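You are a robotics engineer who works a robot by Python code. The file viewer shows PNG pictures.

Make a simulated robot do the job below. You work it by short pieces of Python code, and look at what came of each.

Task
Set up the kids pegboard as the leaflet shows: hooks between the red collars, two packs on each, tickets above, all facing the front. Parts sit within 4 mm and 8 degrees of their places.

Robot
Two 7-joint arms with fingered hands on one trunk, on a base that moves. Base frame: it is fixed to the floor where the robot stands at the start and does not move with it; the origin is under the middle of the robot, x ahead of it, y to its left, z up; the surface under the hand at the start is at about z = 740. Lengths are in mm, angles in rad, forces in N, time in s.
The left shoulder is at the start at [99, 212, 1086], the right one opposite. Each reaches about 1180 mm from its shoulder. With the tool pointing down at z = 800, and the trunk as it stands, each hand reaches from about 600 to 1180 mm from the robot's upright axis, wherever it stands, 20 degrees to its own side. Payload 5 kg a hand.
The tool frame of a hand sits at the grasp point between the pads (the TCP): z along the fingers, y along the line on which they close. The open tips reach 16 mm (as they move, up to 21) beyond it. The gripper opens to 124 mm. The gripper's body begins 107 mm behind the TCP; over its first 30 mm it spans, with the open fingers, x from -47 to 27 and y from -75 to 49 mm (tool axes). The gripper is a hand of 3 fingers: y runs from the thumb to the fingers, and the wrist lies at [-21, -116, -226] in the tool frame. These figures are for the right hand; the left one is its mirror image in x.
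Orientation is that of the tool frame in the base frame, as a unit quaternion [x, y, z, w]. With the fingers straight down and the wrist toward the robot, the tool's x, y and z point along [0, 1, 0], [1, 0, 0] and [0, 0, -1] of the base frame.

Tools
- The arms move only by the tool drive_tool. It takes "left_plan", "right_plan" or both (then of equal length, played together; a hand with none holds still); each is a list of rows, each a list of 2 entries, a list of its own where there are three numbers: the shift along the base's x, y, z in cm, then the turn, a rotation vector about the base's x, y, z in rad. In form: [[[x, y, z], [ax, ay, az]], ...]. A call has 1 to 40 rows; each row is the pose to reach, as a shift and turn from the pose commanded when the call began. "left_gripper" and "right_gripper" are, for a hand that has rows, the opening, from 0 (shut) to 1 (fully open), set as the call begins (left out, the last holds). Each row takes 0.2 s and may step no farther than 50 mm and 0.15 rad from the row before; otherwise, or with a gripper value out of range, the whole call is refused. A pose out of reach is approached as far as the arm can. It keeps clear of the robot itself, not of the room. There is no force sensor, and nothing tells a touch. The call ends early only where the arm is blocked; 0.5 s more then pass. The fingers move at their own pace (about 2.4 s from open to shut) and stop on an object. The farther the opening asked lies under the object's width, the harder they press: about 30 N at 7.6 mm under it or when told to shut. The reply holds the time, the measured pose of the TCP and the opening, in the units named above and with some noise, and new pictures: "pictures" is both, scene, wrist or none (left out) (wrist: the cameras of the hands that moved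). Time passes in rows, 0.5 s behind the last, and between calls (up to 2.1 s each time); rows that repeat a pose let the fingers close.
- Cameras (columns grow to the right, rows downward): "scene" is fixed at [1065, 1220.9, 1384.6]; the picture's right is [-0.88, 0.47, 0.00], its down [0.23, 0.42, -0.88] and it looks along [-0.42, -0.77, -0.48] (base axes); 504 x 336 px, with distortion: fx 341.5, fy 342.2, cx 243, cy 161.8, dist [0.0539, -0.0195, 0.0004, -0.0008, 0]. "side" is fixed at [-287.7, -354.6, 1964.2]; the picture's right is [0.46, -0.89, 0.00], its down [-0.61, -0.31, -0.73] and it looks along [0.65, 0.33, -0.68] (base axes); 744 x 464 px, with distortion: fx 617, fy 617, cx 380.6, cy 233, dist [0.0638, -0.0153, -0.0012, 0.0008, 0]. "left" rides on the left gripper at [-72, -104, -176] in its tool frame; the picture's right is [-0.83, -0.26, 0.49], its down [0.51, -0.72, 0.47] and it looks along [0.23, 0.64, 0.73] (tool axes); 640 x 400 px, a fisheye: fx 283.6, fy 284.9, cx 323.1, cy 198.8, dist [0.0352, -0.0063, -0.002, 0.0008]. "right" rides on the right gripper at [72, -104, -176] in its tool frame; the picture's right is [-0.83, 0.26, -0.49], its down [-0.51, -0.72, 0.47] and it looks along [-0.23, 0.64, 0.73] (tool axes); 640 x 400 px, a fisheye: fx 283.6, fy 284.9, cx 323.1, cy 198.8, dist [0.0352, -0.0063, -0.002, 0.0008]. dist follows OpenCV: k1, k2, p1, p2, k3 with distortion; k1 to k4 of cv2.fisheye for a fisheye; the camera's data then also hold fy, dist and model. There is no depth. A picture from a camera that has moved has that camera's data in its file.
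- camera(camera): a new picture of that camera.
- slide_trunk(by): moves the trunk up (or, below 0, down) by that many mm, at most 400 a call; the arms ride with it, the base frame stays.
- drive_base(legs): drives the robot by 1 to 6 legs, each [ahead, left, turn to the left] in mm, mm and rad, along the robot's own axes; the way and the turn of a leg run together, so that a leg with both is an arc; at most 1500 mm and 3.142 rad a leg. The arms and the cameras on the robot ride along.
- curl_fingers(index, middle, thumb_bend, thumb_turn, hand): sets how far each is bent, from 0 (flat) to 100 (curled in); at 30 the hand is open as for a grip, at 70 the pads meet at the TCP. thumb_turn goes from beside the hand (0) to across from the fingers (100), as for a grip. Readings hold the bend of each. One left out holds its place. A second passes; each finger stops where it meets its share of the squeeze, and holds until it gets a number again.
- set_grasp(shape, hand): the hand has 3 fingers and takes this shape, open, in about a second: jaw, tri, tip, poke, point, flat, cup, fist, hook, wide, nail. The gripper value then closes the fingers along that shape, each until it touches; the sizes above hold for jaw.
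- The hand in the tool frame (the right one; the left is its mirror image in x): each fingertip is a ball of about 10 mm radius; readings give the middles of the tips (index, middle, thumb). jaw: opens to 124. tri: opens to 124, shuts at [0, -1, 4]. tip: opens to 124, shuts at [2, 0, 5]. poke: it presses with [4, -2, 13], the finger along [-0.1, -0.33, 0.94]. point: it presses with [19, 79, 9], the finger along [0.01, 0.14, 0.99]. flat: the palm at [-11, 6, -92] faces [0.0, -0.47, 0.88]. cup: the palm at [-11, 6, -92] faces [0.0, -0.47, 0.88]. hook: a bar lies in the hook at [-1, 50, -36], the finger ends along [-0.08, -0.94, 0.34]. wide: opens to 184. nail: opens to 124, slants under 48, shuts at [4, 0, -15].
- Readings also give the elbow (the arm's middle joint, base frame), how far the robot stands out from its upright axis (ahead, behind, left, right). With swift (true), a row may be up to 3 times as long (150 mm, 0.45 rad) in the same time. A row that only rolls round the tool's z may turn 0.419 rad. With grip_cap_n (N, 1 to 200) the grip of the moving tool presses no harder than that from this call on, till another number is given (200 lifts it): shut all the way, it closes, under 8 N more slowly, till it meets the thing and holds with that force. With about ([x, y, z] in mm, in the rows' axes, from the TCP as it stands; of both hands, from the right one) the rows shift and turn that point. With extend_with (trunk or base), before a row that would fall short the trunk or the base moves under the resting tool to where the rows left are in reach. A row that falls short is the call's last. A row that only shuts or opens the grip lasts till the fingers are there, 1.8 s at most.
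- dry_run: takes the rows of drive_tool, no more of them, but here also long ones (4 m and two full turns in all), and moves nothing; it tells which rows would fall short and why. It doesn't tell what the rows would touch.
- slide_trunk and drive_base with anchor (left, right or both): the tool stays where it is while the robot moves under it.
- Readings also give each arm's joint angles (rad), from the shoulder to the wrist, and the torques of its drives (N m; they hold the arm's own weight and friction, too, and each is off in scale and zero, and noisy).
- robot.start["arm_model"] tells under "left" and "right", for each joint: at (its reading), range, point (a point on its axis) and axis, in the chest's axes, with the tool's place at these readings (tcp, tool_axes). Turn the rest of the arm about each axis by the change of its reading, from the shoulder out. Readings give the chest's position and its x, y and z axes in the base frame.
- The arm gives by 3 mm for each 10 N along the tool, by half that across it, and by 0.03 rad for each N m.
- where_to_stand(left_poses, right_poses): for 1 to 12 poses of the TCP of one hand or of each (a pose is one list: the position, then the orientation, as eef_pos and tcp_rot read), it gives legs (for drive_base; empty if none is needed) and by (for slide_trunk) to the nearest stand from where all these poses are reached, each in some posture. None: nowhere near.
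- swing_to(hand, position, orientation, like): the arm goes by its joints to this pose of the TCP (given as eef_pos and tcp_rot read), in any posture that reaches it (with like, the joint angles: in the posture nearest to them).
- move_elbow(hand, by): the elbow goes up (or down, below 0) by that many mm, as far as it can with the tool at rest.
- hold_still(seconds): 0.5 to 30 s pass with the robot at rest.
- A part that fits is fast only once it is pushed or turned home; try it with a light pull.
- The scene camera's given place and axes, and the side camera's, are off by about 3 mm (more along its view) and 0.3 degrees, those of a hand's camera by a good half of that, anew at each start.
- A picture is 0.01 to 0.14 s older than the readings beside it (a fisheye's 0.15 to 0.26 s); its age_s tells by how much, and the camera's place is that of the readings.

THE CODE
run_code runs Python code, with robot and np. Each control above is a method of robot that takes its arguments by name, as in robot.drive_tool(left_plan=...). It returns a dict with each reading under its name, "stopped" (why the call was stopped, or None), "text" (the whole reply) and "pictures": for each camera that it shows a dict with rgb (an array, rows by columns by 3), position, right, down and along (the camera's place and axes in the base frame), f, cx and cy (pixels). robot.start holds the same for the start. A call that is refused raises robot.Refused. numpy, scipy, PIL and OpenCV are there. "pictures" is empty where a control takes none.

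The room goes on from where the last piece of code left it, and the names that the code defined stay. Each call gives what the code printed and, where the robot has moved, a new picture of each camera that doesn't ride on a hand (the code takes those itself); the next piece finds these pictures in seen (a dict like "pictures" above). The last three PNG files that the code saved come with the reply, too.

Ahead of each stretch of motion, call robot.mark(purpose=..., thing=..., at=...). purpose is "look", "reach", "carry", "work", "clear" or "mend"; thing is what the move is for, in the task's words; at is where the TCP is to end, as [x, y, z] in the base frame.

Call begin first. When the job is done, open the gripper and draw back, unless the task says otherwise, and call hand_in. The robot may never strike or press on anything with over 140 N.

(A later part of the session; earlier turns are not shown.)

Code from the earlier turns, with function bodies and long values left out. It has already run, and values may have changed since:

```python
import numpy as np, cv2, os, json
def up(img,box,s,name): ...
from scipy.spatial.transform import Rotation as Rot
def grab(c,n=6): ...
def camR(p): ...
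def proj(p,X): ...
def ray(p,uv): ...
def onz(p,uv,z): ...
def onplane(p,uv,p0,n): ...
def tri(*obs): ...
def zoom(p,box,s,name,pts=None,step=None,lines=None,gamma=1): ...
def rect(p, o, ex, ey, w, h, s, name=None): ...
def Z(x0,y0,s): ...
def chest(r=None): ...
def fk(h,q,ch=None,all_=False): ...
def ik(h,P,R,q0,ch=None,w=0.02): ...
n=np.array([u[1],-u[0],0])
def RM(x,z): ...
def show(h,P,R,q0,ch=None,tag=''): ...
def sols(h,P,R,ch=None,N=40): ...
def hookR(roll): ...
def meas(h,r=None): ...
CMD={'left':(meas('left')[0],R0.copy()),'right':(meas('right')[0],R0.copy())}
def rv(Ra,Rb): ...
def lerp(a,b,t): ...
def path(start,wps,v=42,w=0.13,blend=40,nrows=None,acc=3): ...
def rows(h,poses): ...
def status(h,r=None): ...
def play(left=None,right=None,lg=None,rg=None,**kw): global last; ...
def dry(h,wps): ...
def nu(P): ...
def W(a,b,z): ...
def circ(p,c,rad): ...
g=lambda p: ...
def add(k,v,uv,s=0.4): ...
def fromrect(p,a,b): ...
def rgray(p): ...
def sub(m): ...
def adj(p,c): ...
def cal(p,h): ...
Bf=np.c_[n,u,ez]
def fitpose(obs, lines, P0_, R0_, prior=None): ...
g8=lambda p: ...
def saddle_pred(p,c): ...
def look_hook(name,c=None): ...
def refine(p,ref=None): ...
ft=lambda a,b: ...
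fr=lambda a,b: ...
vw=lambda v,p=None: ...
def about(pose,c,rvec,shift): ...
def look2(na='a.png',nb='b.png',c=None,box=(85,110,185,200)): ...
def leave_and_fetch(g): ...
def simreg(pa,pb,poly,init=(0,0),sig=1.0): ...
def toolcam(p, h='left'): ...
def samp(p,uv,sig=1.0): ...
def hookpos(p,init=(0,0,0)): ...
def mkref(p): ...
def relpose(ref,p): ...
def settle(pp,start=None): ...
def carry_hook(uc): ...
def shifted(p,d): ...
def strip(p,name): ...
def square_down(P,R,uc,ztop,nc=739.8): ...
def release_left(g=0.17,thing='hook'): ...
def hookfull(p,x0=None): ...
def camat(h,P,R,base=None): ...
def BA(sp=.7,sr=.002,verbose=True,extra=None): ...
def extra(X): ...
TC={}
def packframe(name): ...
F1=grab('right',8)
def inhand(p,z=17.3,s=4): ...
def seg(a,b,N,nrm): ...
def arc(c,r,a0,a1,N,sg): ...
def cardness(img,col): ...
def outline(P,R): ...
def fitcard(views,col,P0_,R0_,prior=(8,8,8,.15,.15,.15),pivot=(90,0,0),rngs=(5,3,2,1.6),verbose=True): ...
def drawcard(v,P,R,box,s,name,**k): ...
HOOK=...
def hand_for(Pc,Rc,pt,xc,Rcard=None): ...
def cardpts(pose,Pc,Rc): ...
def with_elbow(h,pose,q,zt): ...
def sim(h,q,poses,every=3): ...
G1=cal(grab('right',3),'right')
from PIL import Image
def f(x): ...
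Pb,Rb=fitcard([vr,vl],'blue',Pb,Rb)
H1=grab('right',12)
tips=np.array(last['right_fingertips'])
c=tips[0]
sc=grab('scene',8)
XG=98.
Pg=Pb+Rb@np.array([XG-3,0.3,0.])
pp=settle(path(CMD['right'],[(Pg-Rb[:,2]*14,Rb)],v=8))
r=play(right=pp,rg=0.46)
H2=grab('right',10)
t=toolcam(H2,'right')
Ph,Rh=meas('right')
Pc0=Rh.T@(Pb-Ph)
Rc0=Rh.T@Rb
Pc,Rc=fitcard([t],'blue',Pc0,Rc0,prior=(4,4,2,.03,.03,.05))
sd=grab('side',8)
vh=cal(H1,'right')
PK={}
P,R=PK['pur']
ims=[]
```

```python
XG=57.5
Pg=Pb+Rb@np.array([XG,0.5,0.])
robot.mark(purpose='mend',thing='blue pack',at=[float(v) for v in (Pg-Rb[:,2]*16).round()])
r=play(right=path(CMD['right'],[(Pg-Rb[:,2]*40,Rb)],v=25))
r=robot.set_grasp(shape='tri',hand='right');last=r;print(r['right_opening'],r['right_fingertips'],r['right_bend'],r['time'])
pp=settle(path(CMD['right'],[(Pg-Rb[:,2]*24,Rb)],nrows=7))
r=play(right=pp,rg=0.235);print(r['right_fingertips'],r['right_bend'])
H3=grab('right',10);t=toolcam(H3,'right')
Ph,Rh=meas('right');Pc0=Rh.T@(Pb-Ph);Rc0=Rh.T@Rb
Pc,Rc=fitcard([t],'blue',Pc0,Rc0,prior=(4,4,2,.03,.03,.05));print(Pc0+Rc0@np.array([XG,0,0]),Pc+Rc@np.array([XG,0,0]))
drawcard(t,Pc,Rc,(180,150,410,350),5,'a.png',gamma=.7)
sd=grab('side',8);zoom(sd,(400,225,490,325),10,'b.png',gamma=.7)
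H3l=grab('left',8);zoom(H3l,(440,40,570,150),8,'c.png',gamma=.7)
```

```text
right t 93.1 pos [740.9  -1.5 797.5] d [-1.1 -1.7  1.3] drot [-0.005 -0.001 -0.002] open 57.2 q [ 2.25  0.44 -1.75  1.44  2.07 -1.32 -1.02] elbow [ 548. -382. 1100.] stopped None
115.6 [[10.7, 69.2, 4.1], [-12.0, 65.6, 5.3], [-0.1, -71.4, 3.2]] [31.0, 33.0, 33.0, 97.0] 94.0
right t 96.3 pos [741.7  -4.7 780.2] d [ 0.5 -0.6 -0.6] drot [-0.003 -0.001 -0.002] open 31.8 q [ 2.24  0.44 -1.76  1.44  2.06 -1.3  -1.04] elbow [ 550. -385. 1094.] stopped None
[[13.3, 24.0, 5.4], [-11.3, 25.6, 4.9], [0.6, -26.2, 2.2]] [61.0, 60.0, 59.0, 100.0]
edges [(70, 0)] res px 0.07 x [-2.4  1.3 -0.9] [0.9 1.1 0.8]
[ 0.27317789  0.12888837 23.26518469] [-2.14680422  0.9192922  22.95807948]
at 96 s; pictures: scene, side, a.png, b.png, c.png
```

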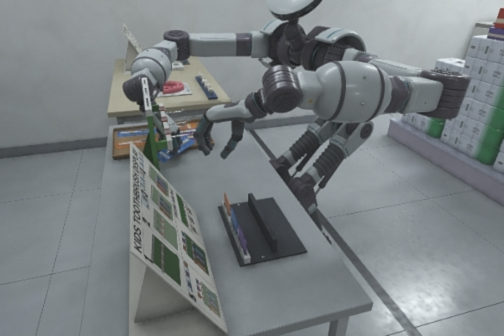

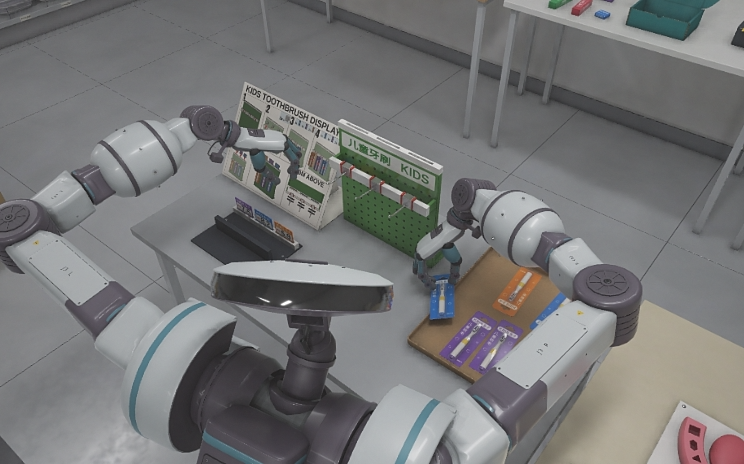

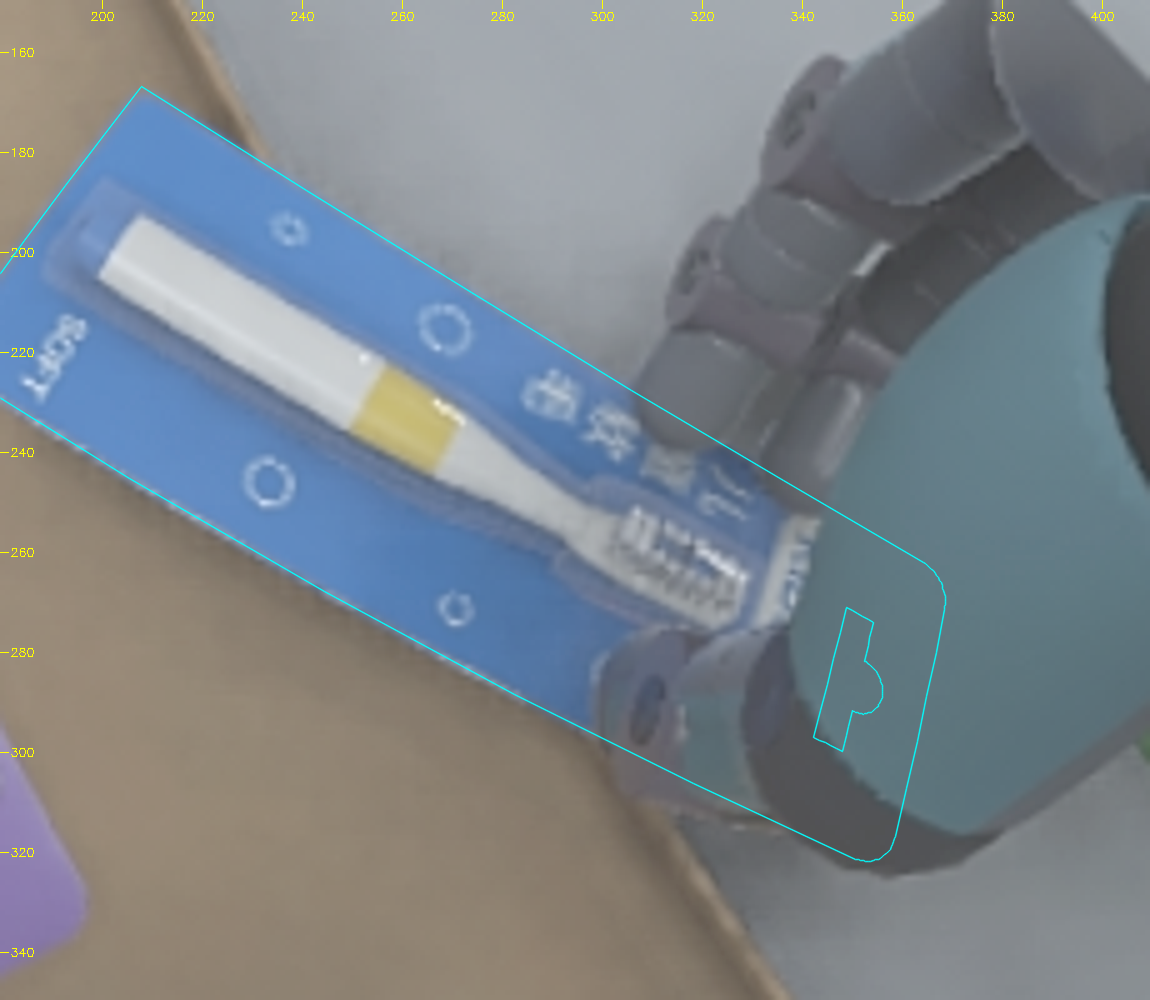

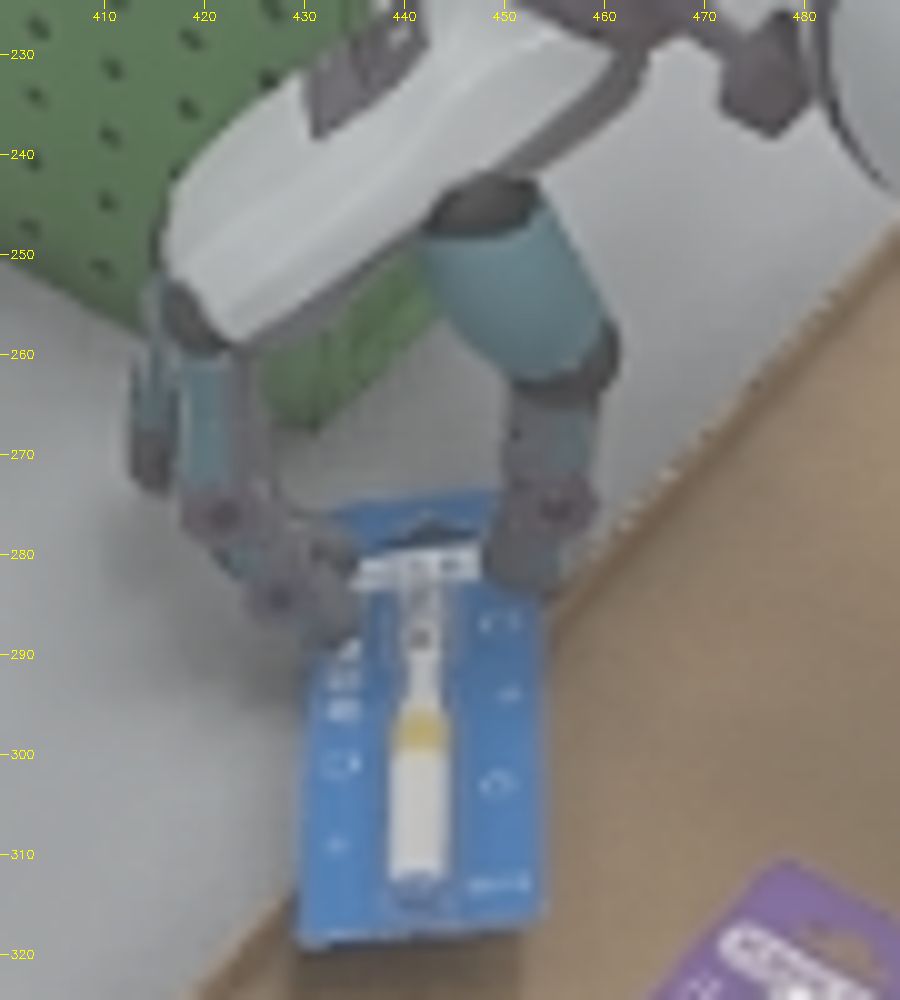

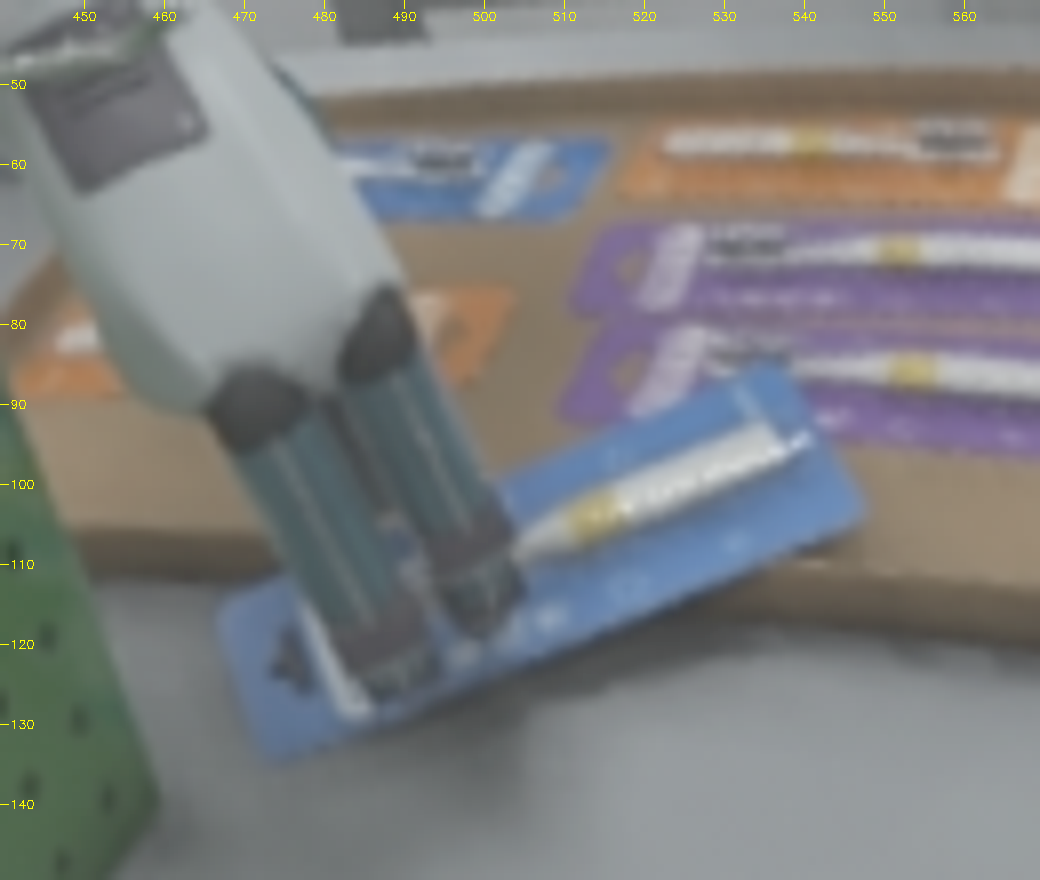

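```python
def balls(t,tips,r=9.5,off=(0,0,0)):
    Ls=[]
    for c in np.array(tips)+off:
        d=c-t['position'];d/=np.linalg.norm(d);a=np.cross(d,[0,0,1.]);a/=np.linalg.norm(a);b=np.cross(d,a)
        Ls.append(proj(t,np.array([c+r*(np.cos(k)*a+np.sin(k)*b) for k in np.linspace(0,2*np.pi,40)])))
    return Ls
box=np.array([(40,9.5,0),(75,9.5,0),(75,-9.5,0),(40,-9.5,0),(40,9.5,0)])
zoom(t,(275,195,365,305),11,'a.png',gamma=.7,lines=balls(t,last['right_fingertips'])+[proj(t,Pc+box@Rc.T)])
zoom(t,(275,195,365,305),11,'b.png',gamma=.7)
```

```text
at 96 s; pictures: a.png, b.png
```

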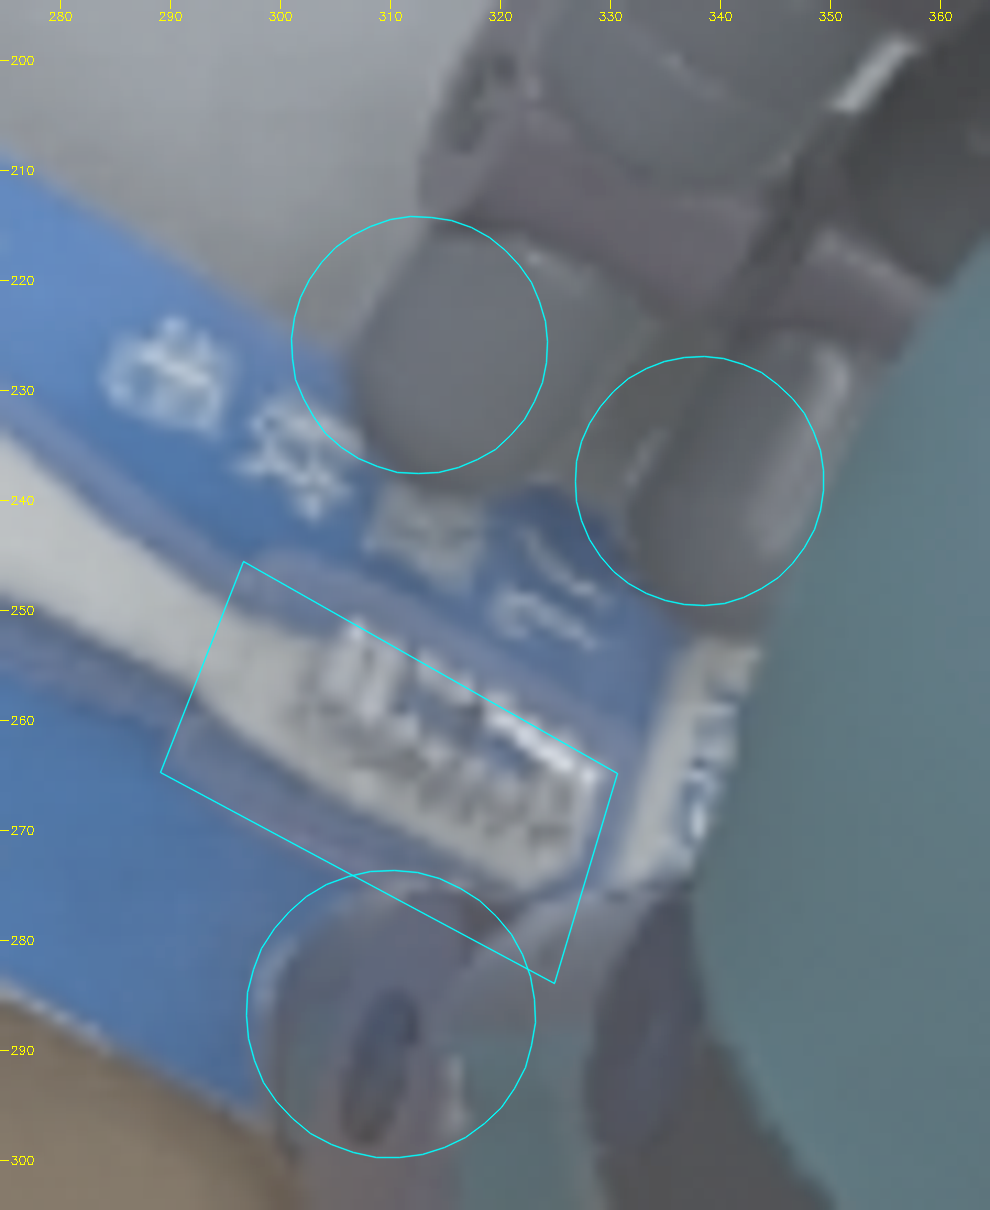

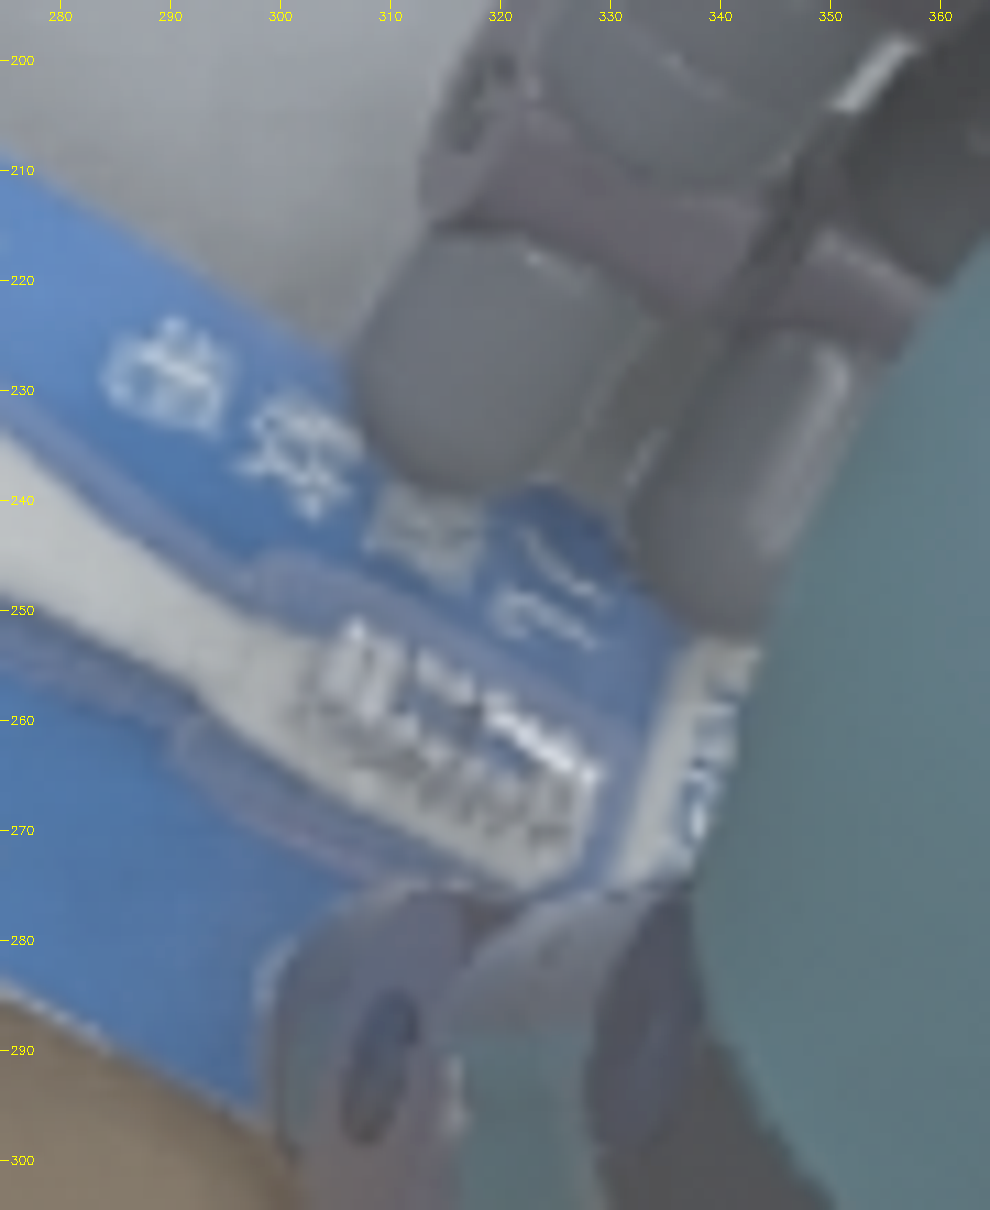

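```python
P0,R0=CMD['right']
Rg=R0@Rot.from_rotvec([-0.055,0,0.01]).as_matrix()
c=P0+R0@np.array([0.7,1.2,23.6])
Pn=c-Rg@np.array([0,0,16.2])
r=play(right=settle(path(CMD['right'],[(Pn,Rg)],nrows=3)),rg=0.2,grip_cap_n=8);print(r['right_fingertips'])
r=play(right=[CMD['right']],rg=0.0,grip_cap_n=8);print(r['right_fingertips'],r['right_bend'])
H4=grab('right',8);t=toolcam(H4,'right')
Ph,Rh=meas('right');Pc0=Rh.T@(Pb-Ph);Rc0=Rh.T@Rb
Pc,Rc=fitcard([t],'blue',Pc0,Rc0,prior=(4,4,2,.05,.05,.05));print(Pc0+Rc0@np.array([XG,0,0]),Pc+Rc@np.array([XG,0,0]),np.degrees(Rot.from_matrix(Rc).as_rotvec()).round(1))
drawcard(t,Pc,Rc,(160,150,390,330),5,'a.png',gamma=.7)
sd=grab('side',8);zoom(sd,(400,225,490,325),10,'b.png',gamma=.7)
```

```text
right t 97.6 pos [738.3  -6.  774.6] d [-1.8  0.1  0.9] drot [-0.     0.002 -0.002] open 25.4 q [ 2.21  0.46 -1.74  1.44  2.09 -1.28 -1.06] elbow [ 540. -392. 1083.] stopped None
[[12.1, 20.0, 4.0], [-11.5, 19.4, 4.3], [-0.2, -19.3, 2.3]]
right t 98.6 pos [738.2  -5.7 774.5] d [-1.9  0.4  0.8] drot [-0.     0.002 -0.002] open 19.6 q [ 2.21  0.46 -1.74  1.44  2.09 -1.28 -1.06] elbow [ 545. -394. 1079.] stopped None
[[12.1, 18.4, 4.4], [-11.8, 17.5, 3.6], [0.8, -16.4, 2.6]] [65.0, 65.0, 64.0, 100.0]
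edges [(72, 0)] res px 0.09 x [-0.6  4.4  1.3] [-3.5 -1.1  1. ]
[-2.50442038 -2.68723568 17.22222365] [-3.03791278  1.09330385 18.12637236] [-0.3 -1.3  0.3]
at 99 s; pictures: scene, side, a.png, b.png
```

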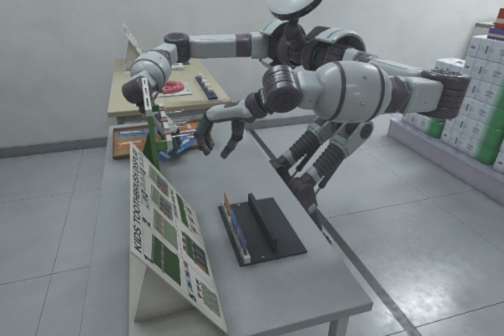

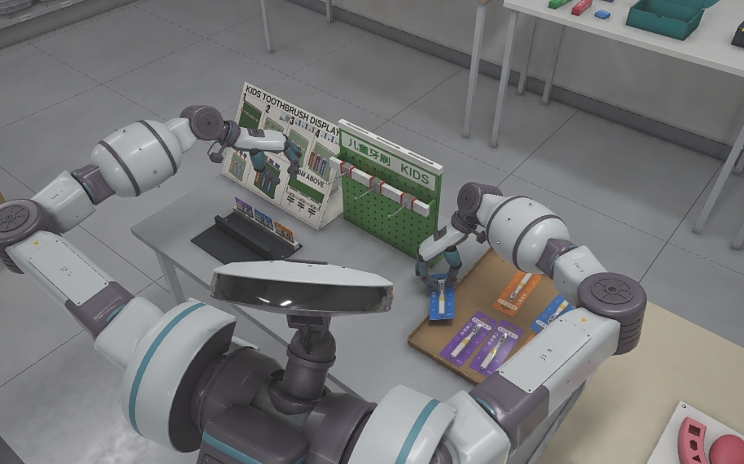

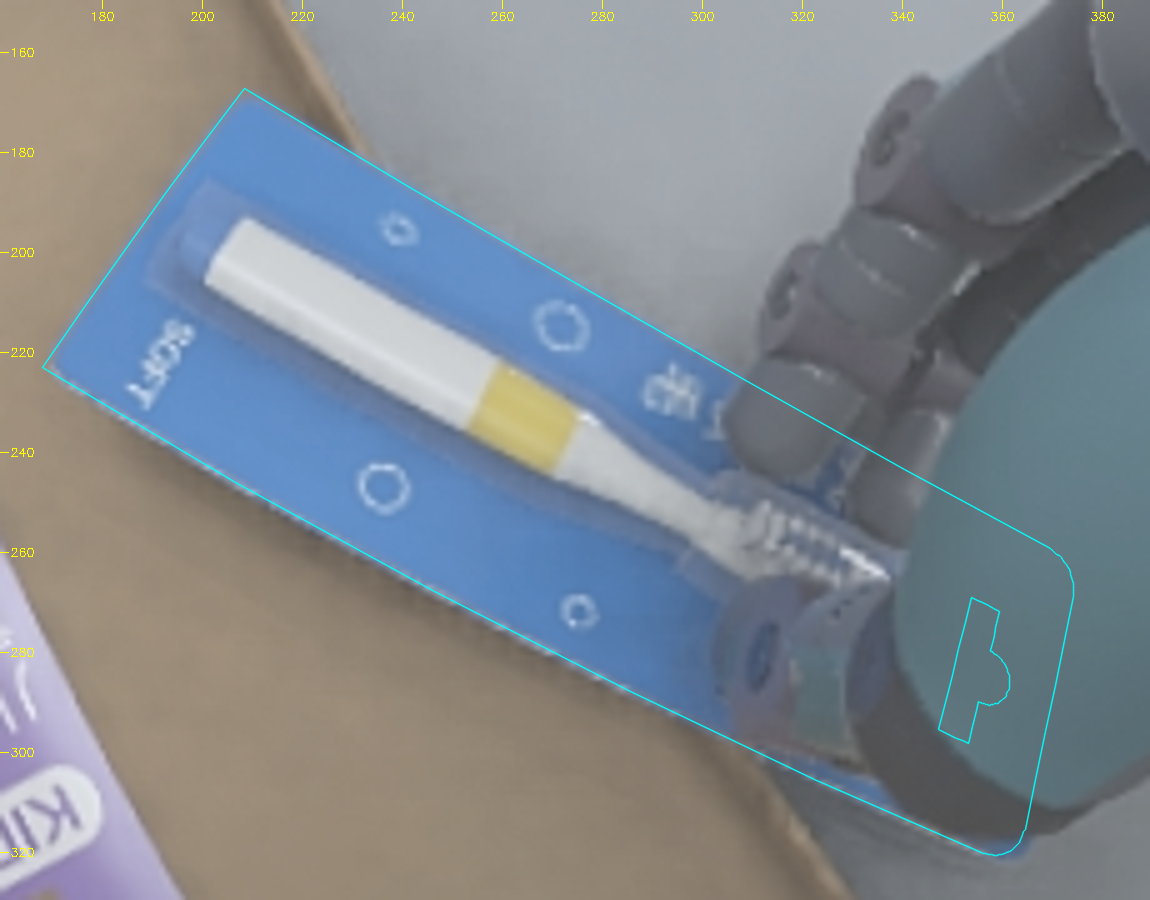

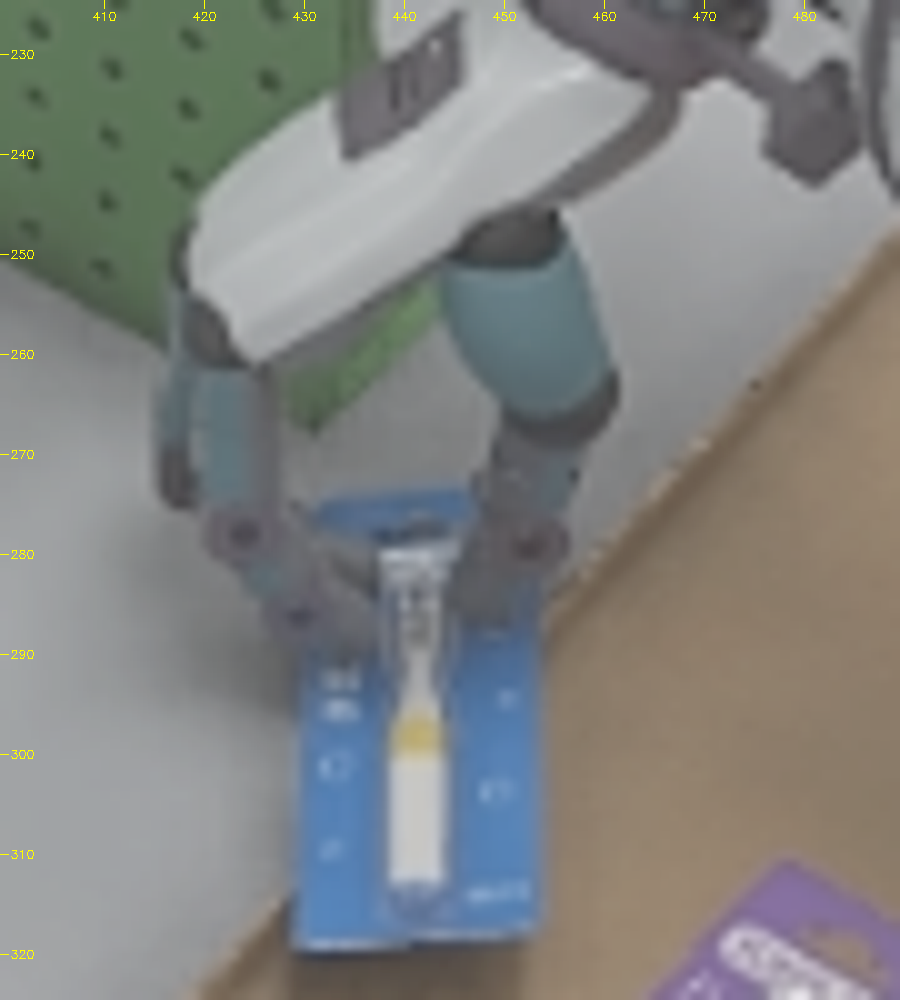

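```python
robot.mark(purpose='carry',thing='blue pack',at=[float(v) for v in W(700,274,925).round()])
P0,R0=CMD['right']
r=play(right=settle(path(CMD['right'],[(P0+W(-5,0,18),R0)],nrows=3)));print(r['right_fingertips'],r['right_bend'])
def inh(col,P0,R0,n=6,prior=(4,4,4,.08,.08,.08),box=(150,140,400,335),name='a.png'):
    p=grab('right',n);t=toolcam(p,'right')
    P,R=fitcard([t],col,P0,R0,prior=prior,pivot=(57.5,0,0))
    print('grip pt',(P+R@np.array([57.5,0,0])).round(1),'rot',np.degrees(Rot.from_matrix(R).as_rotvec()).round(1))
    if name: drawcard(t,P,R,box,5,name,gamma=.7)
    return p,P,R
H5,Pc5,Rc5=inh('blue',Pc,Rc)
sd=grab('side',8);zoom(sd,(400,225,490,325),10,'b.png',gamma=.7)
```

```text
right t 99.8 pos [733.8  -6.8 791.8] d [-1.4 -1.8  0.1] drot [ 0.     0.    -0.001] open 12.7 q [ 2.22  0.47 -1.74  1.45  2.09 -1.29 -1.04] elbow [ 542. -397. 1096.] stopped None
[[11.3, 17.6, 5.2], [-12.3, 17.7, 4.9], [-0.6, -16.8, 3.7]] [65.0, 66.0, 66.0, 100.0]
edges [(80, 0)] res px 0.07 x [-1.3 -1.6 -1. ] [-0.9 -0.7 -0.4]
grip pt [-4.3 -0.6 17.1] rot [-1.1 -1.9 -0. ]
at 100 s; pictures: scene, side, a.png, b.png
```

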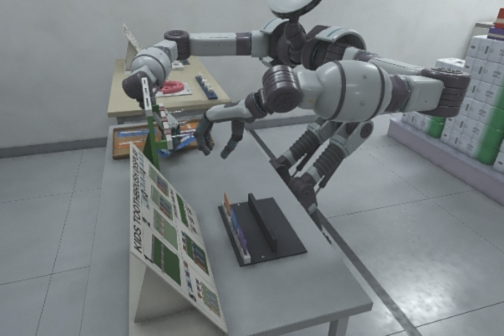

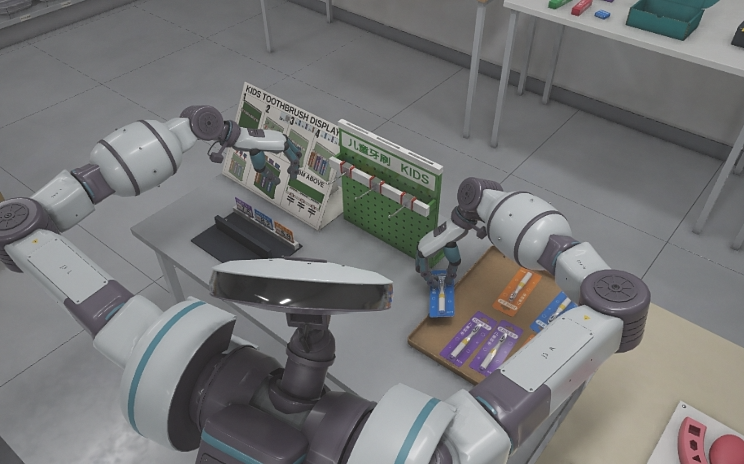

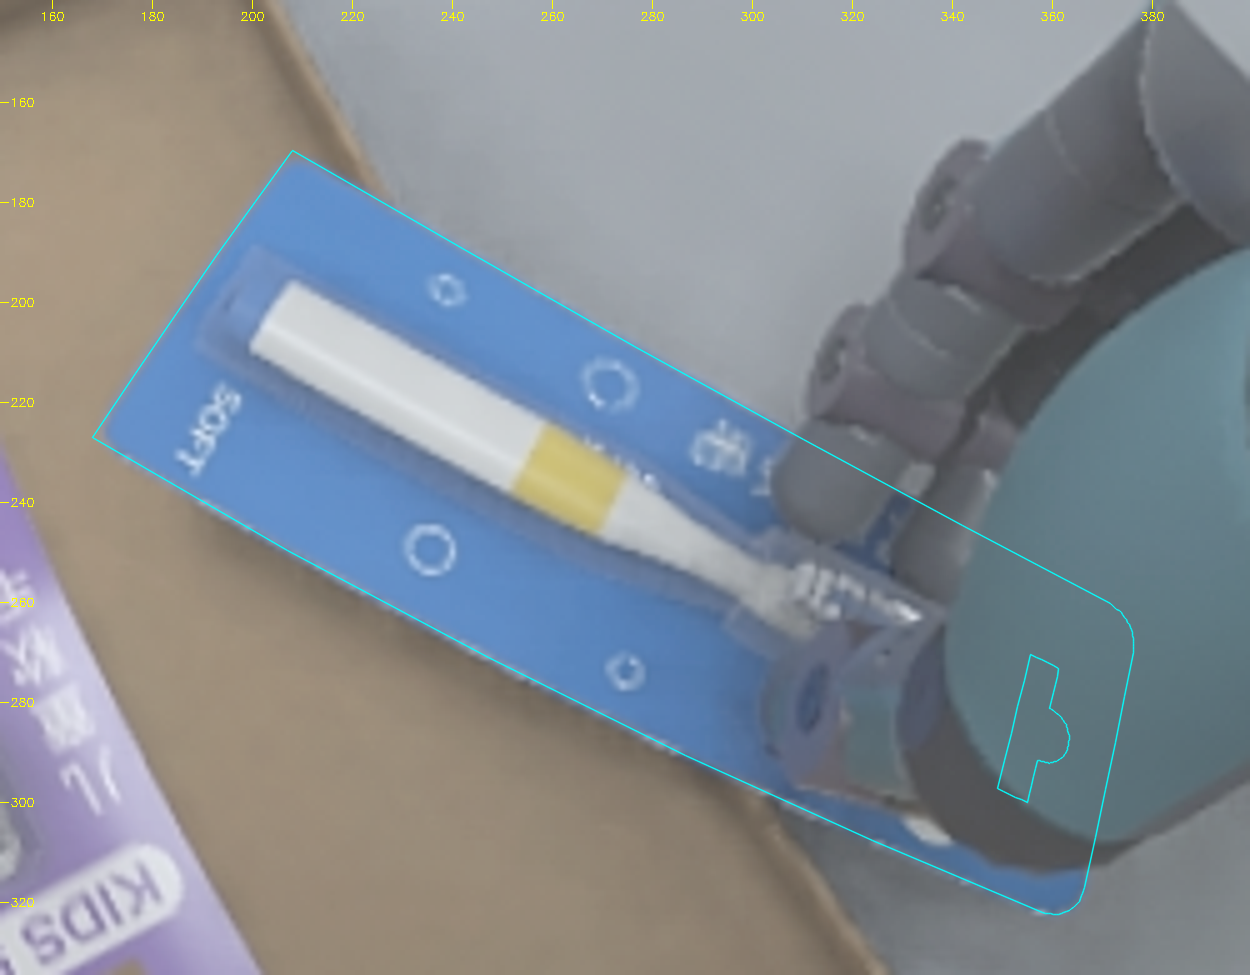

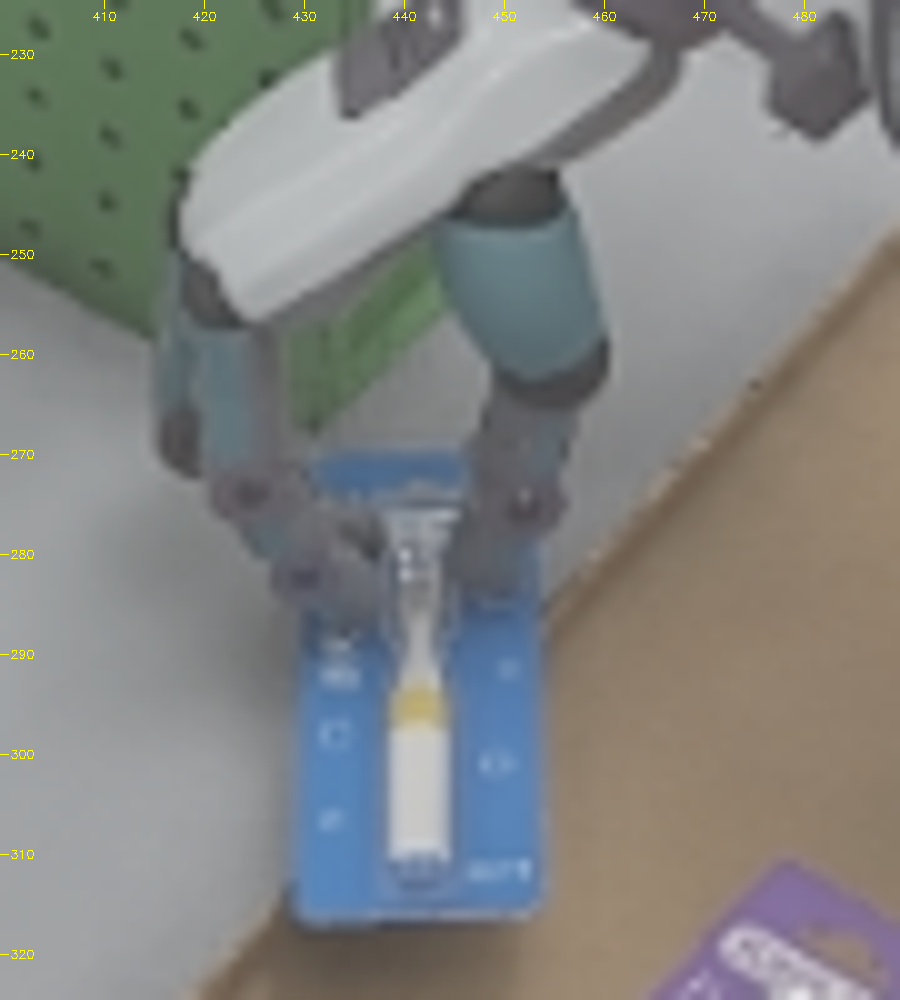

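```python
r=robot.hold_still(seconds=1.5);last=r;print(r['time'],r['right_opening'],r['right_fingertips'],r['right_bend'])
H6,Pc6,Rc6=inh('blue',Pc5,Rc5)
d=(H6['rgb'].astype(int)-H5['rgb'].astype(int))[140:335,150:400]
Image.fromarray(np.clip(128+3*d,0,255).astype(np.uint8)).resize((1250,975),Image.BICUBIC).save('b.png')
```

```text
101.3 12.7 [[11.3, 17.6, 5.2], [-12.3, 17.7, 4.9], [-0.6, -16.8, 3.7]] [65.0, 66.0, 66.0, 100.0]
edges [(80, 0)] res px 0.06 x [-0.  -0.  -0.1] [-0. -0. -0.]
grip pt [-4.4 -0.6 17. ] rot [-1.2 -1.9 -0.1]
at 101 s; pictures: scene, side, a.png, b.png
```

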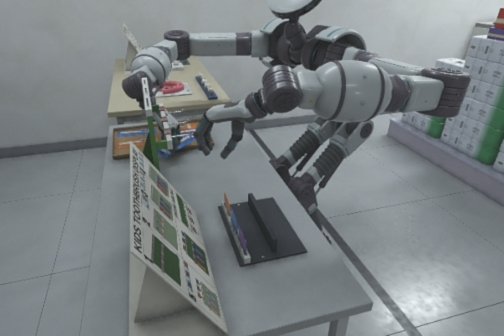

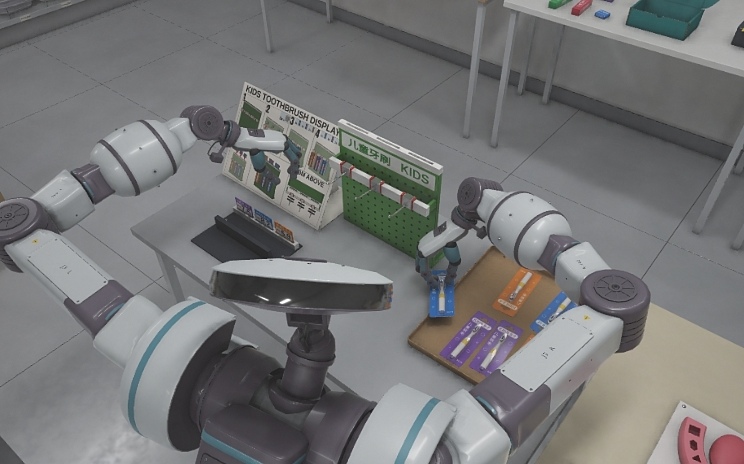

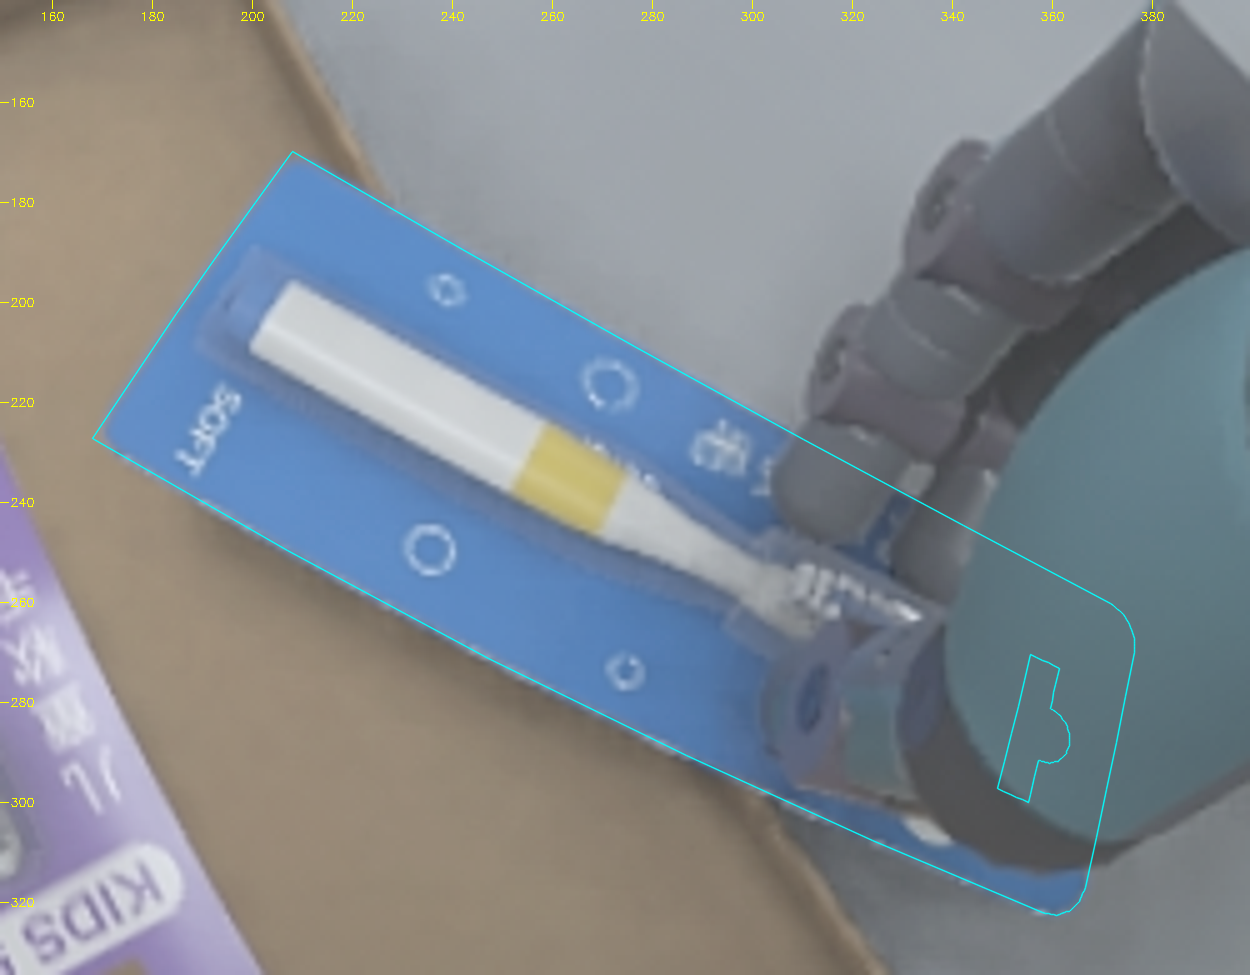

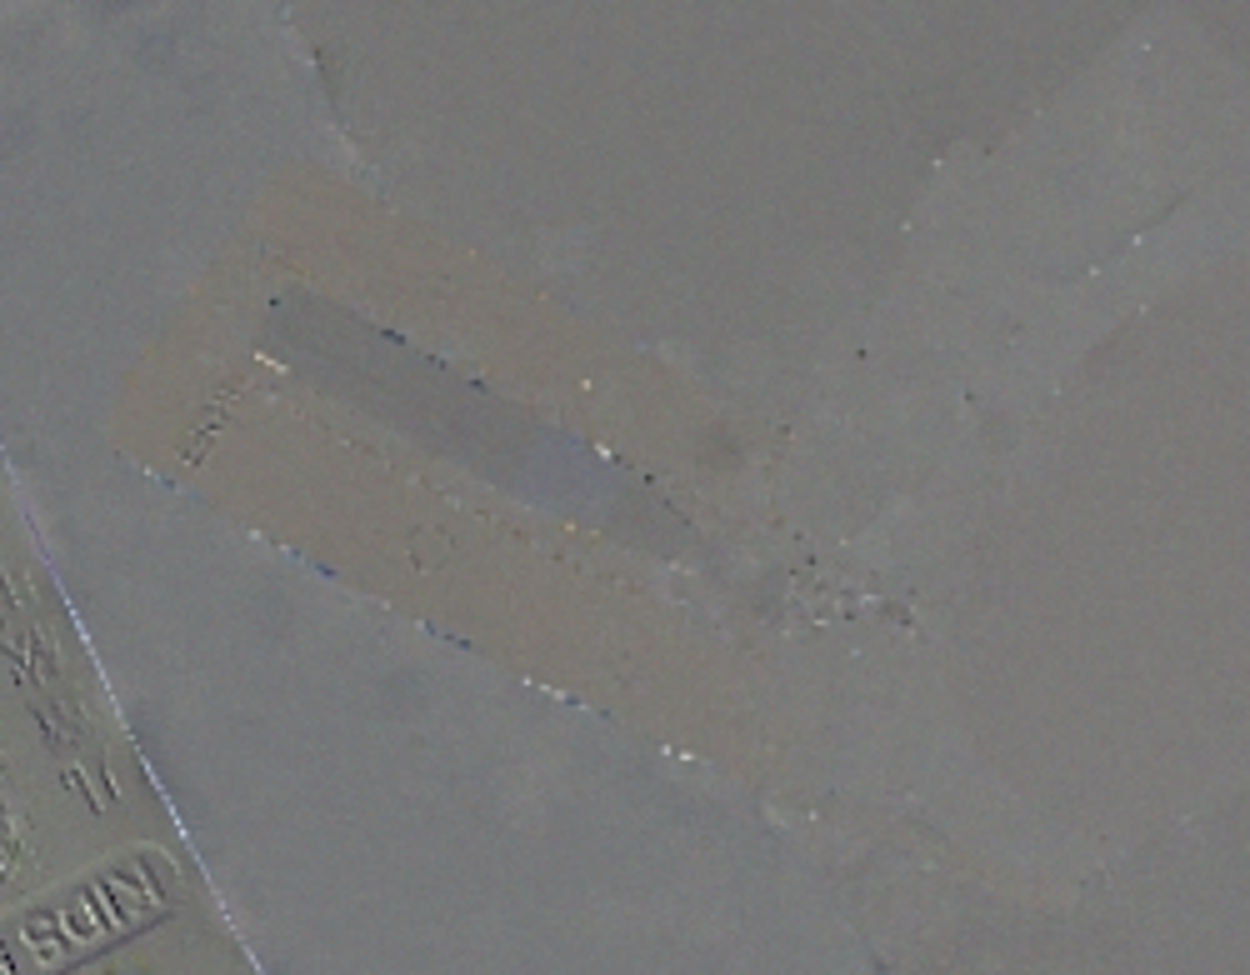

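```python
Pc,Rc=Pc6,Rc6
print(HOOK['blue'])
tip=HOOK['blue']['tip'] if isinstance(HOOK['blue'],dict) else HOOK['blue'][0]
pre=hand_for(Pc,Rc,tip-n*16,16.3)
S=CMD['right']
mid=lerp(S,pre,.5);mid=(W(625,185,885),mid[1])
pp=settle(path(S,[mid,pre],v=34,w=.11,blend=70))
print(len(pp))
for p_ in pp[::2]:
    print(nu(p_[0]).round(),[tuple(nu(c).round().astype(int)) for c in cardpts(p_,Pc,Rc)])
q=sim('right',np.array(last['right_joint angles']),pp,3)
r=robot.dry_run(right_plan=rows('right',pp));print(r['text'])
```

```text
{'tip': array([704.89213714, 127.78421266, 976.        ]), 'bend': array([719.42367987, 124.9621096 , 968.9       ]), 'root': array([772.36111199, 114.27949375, 967.3       ])}
20
[716. 151. 796.] [(np.int64(751), np.int64(206), np.int64(769)), (np.int64(784), np.int64(157), np.int64(779)), (np.int64(609), np.int64(110), np.int64(783)), (np.int64(642), np.int64(61), np.int64(793))]
[697. 158. 814.] [(np.int64(737), np.int64(213), np.int64(797)), (np.int64(767), np.int64(163), np.int64(809)), (np.int64(592), np.int64(122), np.int64(782)), (np.int64(622), np.int64(72), np.int64(794))]
[674. 167. 837.] [(np.int64(718), np.int64(221), np.int64(832)), (np.int64(744), np.int64(168), np.int64(845)), (np.int64(576), np.int64(138), np.int64(783)), (np.int64(602), np.int64(86), np.int64(796))]
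[653. 177. 858.] [(np.int64(700), np.int64(229), np.int64(866)), (np.int64(721), np.int64(174), np.int64(880)), (np.int64(566), np.int64(157), np.int64(785)), (np.int64(588), np.int64(102), np.int64(798))]
[639. 190. 877.] [(np.int64(684), np.int64(239), np.int64(898)), (np.int64(701), np.int64(183), np.int64(910)), (np.int64(567), np.int64(179), np.int64(787)), (np.int64(583), np.int64(123), np.int64(800))]
[630. 206. 893.] [(np.int64(672), np.int64(251), np.int64(925)), (np.int64(684), np.int64(194), np.int64(937)), (np.int64(576), np.int64(205), np.int64(790)), (np.int64(588), np.int64(148), np.int64(802))]
[627. 226. 906.] [(np.int64(664), np.int64(266), np.int64(949)), (np.int64(671), np.int64(207), np.int64(958)), (np.int64(594), np.int64(235), np.int64(795)), (np.int64(601), np.int64(176), np.int64(804))]
[628. 247. 917.] [(np.int64(657), np.int64(283), np.int64(970)), (np.int64(661), np.int64(223), np.int64(975)), (np.int64(617), np.int64(266), np.int64(803)), (np.int64(620), np.int64(206), np.int64(809))]
[629. 266. 927.] [(np.int64(650), np.int64(297), np.int64(986)), (np.int64(651), np.int64(237), np.int64(988)), (np.int64(637), np.int64(292), np.int64(814)), (np.int64(638), np.int64(232), np.int64(816))]
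[629. 274. 931.] [(np.int64(646), np.int64(303), np.int64(992)), (np.int64(646), np.int64(243), np.int64(992)), (np.int64(646), np.int64(303), np.int64(820)), (np.int64(646), np.int64(243), np.int64(820))]
   [716.  151.3 795.5] elbow [ 539. -402. 1097.] [ 2.24  0.48 -1.74  1.49  2.07 -1.26 -1.02] 0.0
   [685.3 162.6 825.6] elbow [ 516. -443. 1132.] [ 2.32  0.58 -1.76  1.8   1.81 -1.02 -0.78] 0.0
   [653.4 176.8 858.3] elbow [ 501. -464. 1156.] [ 2.39  0.63 -1.78  2.07  1.36 -0.9  -0.38] 0.0
   [633.7 197.7 885.2] elbow [ 508. -456. 1140.] [ 2.34  0.61 -1.74  2.25  0.84 -1.02 -0.03] 0.0
   [627.  225.6 905.9] elbow [ 531. -419. 1107.] [ 2.26  0.52 -1.75  2.34  0.38 -1.24  0.16] 0.0
   [628.3 258.  922.7] elbow [ 553. -365. 1075.] [ 2.19  0.4  -1.82  2.31 -0.02 -1.46  0.22] 0.0
   [629.  274.  930.9] elbow [ 561. -336. 1061.] [ 2.17  0.33 -1.87  2.27 -0.2  -1.55  0.23] 0.0
   [629.  274.2 931. ] elbow [ 561. -335. 1061.] [ 2.17  0.33 -1.87  2.27 -0.21 -1.55  0.23] 0.0
every row is in reach
right fingertips at the last pose, as now bent (base frame): [[680.0, 150.0, 919.0], [681.0, 150.0, 943.0], [672.0, 117.0, 931.0]]
at 101 s; pictures: scene, side
```

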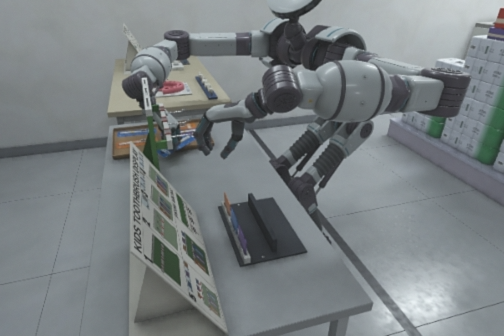

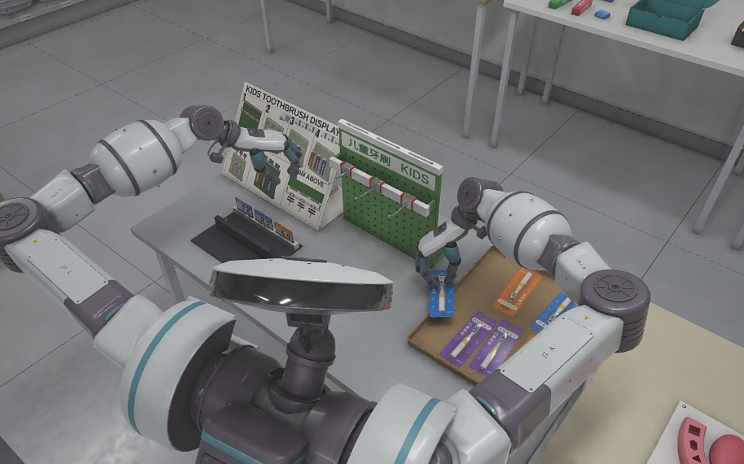

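```python
def clearance(pp,Pc,Rc,names=('blue','purple','orange')):
    best=1e9;zmin=1e9
    for a,b in zip(pp[:-1],pp[1:]):
        for t_ in (0,.33,.66):
            P,R=lerp(a,b,t_);Pw_=P+R@Pc;Rw_=R@Rc
            zmin=min(zmin,cardpts((P,R),Pc,Rc)[:,2].min())
            for nm in names:
                H=HOOK[nm]
                for X in [H['tip'],H['bend'],(H['bend']+H['root'])/2,H['root']]:
                    l=Rw_.T@(X-Pw_);d=np.linalg.norm([max(0,-l[0],l[0]-172),max(0,abs(l[1])-30),l[2]]);best=min(best,d)
    return round(best,1),round(zmin,1)
mid=(W(612,185,895),lerp(S,pre,.55)[1])
w2=(pre[0]+W(-20,-12,-2),lerp(S,pre,.97)[1])
pp=settle(path(S,[mid,w2,pre],v=34,w=.11,blend=[70,25]))
print(len(pp),clearance(pp,Pc,Rc))
r=play(right=pp);print(r['right_fingertips'])
H7,Pc7,Rc7=inh('blue',Pc,Rc)
H7l=grab('left',8)
Image.fromarray(H7l['rgb']).resize((1280,800),Image.BICUBIC).save('b.png')
Image.fromarray(H7['rgb']).resize((1280,800),Image.BICUBIC).save('c.png')
```

```text
20 (np.float64(16.2), np.float64(769.0))
right t 105.4 pos [673.6 134.  930.5] d [ 0.9 -1.7 -0.5] drot [ 0.004  0.002 -0.   ] open 14.3 q [ 2.25  0.31 -1.94  2.27 -0.18 -1.57  0.33] elbow [ 563. -326. 1096.] stopped None
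[[11.3, 17.6, 5.2], [-12.3, 17.7, 4.9], [0.4, -17.2, 3.5]]
edges [(73, 0)] res px 0.09 x [ 0.4 -0.1  0.3] [0.9 0.  0.5]
grip pt [-3.9 -0.7 17.4] rot [-0.3 -1.9  0.5]
at 105 s; pictures: scene, side, a.png, b.png, c.png
```

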